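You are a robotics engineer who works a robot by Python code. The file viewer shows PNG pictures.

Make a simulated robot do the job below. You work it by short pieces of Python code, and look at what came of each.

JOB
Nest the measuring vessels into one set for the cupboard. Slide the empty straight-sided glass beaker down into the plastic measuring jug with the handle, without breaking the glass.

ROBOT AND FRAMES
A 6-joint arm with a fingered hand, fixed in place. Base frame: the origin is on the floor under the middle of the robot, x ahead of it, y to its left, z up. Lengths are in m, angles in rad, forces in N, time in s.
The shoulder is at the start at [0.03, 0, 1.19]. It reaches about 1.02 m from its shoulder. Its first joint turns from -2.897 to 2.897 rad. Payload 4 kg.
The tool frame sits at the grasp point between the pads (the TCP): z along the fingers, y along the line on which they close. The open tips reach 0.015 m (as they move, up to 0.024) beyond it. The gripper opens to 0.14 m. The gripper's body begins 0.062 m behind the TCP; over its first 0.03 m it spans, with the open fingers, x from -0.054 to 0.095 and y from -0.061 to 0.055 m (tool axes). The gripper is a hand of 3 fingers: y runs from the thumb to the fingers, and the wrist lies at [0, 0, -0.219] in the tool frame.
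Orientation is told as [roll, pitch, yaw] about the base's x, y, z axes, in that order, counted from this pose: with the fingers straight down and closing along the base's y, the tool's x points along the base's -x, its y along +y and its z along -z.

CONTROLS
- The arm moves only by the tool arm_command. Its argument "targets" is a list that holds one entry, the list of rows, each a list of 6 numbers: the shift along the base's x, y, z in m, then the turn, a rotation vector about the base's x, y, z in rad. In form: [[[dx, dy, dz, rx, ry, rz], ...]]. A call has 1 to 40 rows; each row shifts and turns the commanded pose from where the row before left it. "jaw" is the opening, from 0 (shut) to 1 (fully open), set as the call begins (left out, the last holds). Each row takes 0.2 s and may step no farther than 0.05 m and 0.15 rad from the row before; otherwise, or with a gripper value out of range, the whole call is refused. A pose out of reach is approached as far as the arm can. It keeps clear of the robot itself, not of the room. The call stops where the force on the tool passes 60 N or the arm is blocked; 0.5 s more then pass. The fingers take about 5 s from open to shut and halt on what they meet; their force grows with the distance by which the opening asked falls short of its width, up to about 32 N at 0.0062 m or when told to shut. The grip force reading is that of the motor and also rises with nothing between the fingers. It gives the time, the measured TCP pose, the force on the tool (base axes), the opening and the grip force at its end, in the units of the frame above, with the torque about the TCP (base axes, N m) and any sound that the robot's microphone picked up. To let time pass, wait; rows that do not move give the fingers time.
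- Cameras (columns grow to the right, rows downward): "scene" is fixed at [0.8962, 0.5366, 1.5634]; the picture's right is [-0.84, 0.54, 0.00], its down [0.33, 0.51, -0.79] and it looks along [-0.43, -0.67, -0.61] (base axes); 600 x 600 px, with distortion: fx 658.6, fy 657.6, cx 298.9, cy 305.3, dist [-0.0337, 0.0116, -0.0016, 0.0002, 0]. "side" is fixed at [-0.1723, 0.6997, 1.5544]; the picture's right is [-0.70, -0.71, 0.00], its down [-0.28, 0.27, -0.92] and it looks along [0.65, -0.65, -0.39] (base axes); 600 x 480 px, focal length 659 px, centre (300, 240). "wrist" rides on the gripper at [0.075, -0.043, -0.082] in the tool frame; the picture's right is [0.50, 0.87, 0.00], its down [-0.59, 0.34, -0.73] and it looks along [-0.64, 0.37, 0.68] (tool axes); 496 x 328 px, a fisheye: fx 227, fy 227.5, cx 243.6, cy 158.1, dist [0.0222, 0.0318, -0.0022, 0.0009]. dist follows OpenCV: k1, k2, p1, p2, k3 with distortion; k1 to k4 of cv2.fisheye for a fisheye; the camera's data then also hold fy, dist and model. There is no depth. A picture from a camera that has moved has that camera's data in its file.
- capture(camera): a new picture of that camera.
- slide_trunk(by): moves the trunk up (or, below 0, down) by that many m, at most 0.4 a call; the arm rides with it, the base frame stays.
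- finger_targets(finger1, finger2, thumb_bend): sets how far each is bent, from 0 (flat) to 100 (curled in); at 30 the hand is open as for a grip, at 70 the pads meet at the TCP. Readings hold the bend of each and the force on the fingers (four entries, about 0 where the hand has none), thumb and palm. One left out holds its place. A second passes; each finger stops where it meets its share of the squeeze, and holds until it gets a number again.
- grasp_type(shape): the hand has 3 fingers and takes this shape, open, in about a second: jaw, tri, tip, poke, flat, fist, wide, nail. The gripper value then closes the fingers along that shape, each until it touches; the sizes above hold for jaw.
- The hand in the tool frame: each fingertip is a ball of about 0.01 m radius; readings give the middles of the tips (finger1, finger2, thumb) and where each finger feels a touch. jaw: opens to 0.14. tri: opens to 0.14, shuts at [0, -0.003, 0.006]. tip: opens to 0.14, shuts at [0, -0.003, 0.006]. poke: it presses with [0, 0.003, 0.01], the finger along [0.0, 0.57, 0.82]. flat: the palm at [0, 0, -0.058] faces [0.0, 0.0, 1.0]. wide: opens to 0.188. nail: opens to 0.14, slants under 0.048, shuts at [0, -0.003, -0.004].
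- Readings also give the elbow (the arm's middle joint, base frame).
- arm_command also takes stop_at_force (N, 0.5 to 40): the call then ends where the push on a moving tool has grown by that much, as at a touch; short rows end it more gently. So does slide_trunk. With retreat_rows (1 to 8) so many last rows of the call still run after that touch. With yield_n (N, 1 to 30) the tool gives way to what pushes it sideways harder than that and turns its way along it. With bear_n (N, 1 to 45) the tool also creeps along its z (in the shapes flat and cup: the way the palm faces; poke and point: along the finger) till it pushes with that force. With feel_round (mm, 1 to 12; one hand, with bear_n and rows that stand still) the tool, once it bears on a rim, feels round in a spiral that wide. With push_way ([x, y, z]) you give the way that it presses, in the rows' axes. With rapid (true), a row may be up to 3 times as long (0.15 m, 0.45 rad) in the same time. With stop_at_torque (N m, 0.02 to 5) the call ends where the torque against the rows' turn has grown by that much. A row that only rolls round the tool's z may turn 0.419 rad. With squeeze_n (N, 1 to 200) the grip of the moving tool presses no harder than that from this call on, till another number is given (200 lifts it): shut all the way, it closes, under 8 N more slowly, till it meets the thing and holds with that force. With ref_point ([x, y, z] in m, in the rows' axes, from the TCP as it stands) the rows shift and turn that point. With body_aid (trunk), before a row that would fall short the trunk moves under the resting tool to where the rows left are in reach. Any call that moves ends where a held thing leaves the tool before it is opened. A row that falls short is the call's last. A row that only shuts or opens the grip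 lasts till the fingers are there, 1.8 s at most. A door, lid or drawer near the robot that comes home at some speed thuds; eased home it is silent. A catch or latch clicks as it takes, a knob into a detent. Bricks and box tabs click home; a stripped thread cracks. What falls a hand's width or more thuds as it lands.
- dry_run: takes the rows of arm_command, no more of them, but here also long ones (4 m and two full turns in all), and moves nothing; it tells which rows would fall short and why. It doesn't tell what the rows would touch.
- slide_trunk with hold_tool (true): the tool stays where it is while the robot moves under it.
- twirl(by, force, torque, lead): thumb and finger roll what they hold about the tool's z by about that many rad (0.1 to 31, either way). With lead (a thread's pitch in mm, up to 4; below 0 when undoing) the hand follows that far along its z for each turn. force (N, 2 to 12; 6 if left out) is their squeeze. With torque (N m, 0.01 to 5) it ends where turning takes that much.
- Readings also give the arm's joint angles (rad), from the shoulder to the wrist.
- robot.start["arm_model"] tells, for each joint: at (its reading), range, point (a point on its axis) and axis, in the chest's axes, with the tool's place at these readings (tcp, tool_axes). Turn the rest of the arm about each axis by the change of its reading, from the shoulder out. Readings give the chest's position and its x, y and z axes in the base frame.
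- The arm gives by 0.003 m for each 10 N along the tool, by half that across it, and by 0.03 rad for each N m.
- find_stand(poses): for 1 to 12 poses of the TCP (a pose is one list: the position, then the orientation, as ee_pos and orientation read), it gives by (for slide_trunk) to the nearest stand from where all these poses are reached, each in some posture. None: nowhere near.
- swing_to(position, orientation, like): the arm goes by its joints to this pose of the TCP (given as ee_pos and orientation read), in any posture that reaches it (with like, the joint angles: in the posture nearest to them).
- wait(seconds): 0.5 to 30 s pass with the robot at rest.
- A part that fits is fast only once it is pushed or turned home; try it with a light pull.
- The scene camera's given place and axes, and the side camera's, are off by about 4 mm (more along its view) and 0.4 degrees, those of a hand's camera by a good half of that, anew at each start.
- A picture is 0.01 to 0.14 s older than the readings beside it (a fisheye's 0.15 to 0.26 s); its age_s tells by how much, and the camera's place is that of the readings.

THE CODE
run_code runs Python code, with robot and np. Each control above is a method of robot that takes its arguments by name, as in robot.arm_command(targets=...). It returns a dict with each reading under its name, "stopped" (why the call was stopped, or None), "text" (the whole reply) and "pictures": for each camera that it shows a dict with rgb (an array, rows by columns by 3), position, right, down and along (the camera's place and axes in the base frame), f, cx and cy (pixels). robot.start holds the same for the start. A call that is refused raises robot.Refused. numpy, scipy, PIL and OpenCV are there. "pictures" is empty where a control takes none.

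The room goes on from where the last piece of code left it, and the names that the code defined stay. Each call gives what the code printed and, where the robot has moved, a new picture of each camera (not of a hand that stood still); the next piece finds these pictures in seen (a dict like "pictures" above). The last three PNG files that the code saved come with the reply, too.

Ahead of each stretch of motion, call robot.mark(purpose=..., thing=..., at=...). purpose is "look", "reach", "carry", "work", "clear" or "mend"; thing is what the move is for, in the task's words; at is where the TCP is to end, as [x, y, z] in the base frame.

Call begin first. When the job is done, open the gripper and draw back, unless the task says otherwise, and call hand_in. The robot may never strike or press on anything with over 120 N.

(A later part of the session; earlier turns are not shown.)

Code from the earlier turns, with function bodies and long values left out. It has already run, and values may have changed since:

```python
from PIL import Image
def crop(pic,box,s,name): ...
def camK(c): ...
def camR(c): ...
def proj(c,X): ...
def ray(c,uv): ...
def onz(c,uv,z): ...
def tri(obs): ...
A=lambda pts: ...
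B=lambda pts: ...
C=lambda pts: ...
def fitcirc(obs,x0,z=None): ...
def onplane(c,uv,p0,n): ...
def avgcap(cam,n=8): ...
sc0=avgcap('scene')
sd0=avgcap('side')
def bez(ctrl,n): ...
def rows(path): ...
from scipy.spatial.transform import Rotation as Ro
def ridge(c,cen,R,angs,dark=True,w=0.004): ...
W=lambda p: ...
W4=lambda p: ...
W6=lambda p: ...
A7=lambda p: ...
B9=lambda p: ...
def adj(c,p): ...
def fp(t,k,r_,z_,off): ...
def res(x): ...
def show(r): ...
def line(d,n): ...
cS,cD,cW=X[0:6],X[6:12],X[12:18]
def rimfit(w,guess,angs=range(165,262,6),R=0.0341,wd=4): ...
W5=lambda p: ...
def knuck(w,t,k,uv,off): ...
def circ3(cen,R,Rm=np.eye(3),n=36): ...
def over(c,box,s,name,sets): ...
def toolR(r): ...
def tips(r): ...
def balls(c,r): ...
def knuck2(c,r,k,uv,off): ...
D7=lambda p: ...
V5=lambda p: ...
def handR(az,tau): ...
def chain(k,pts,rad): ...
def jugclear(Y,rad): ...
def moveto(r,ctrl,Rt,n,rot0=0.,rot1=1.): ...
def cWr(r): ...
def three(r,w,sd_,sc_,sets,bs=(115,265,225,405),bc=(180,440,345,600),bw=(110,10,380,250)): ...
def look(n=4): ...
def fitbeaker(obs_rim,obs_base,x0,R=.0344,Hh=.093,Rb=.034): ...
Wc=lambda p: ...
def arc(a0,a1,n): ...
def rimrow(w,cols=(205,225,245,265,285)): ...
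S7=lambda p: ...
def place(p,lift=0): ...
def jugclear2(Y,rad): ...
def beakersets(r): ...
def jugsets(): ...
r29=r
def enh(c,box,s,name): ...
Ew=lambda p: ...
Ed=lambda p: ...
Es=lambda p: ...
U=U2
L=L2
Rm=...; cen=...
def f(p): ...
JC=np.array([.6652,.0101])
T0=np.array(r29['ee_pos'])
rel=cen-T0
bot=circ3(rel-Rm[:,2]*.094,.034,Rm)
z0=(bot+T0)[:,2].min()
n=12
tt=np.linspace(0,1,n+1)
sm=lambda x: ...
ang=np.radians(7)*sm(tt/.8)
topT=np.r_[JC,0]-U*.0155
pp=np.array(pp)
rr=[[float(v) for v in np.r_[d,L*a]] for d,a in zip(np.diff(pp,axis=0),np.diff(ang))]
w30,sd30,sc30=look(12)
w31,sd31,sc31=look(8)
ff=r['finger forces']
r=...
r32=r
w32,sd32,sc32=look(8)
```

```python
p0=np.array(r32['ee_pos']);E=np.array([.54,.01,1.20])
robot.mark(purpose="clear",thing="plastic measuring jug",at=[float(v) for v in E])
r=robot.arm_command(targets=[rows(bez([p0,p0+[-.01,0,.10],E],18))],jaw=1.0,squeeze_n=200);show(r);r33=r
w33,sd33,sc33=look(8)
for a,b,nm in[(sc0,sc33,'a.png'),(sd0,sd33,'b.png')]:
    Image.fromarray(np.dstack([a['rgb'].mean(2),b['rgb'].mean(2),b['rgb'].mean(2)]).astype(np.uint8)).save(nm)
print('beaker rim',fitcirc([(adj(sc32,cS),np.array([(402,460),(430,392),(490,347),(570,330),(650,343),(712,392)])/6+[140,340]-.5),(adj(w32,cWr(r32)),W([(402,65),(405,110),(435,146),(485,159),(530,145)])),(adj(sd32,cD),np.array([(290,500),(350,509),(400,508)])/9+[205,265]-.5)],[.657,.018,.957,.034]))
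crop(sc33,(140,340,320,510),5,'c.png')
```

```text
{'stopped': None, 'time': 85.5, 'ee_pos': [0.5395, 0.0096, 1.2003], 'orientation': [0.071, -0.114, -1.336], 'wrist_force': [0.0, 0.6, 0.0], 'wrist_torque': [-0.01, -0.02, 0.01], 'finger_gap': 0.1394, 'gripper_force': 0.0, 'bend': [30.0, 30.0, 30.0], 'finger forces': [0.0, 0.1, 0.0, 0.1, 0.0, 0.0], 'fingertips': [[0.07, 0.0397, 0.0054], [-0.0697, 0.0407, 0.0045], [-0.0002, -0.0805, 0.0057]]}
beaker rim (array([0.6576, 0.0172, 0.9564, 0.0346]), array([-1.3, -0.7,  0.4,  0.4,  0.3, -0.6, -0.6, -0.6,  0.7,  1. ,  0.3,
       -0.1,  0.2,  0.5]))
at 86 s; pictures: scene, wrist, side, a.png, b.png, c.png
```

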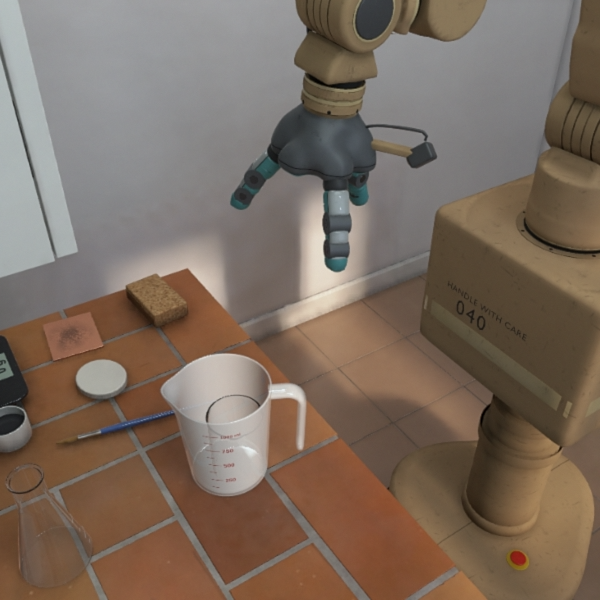

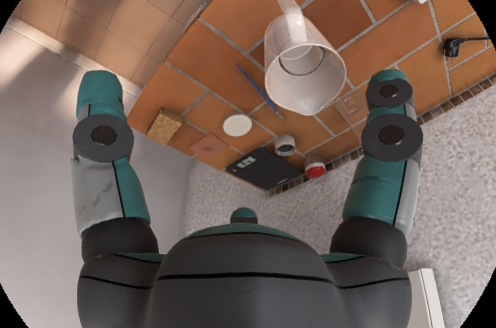

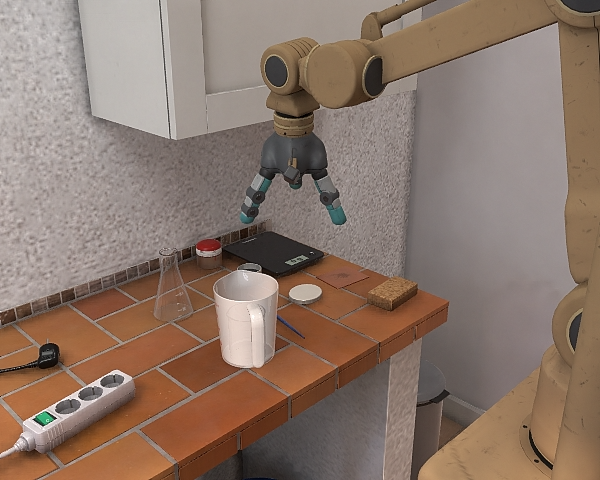

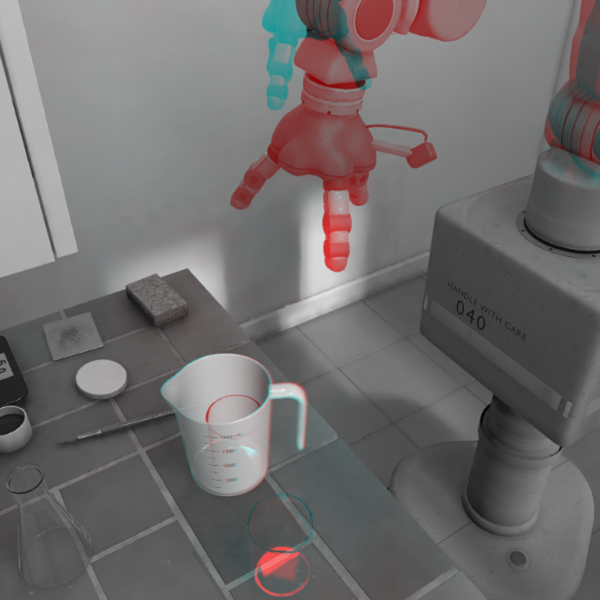

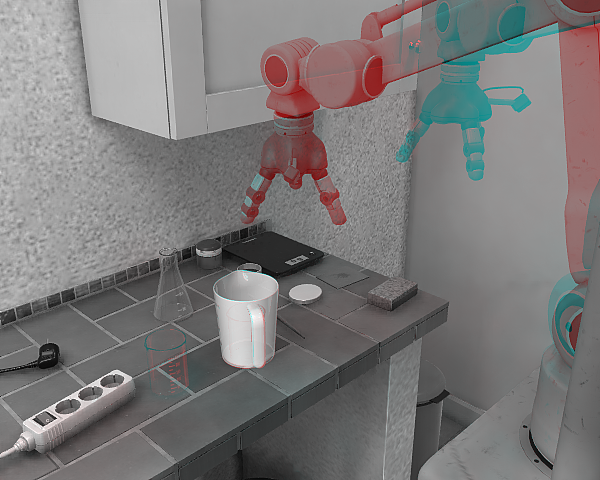

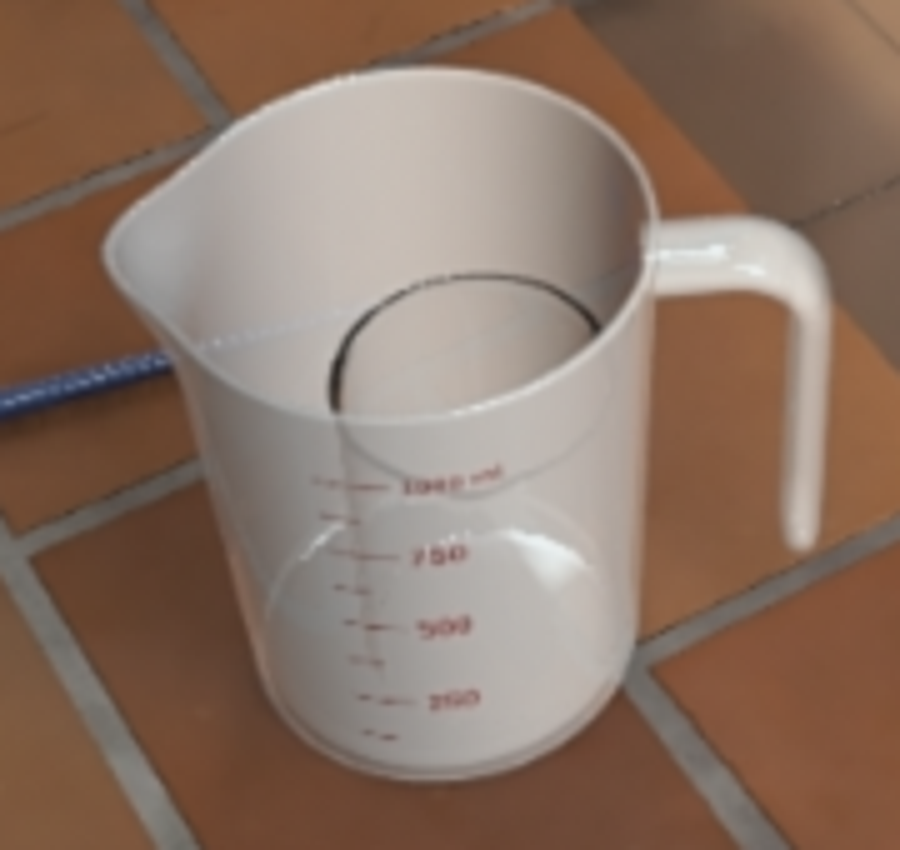

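Request:
hand_in()

```text
Handed in.
```

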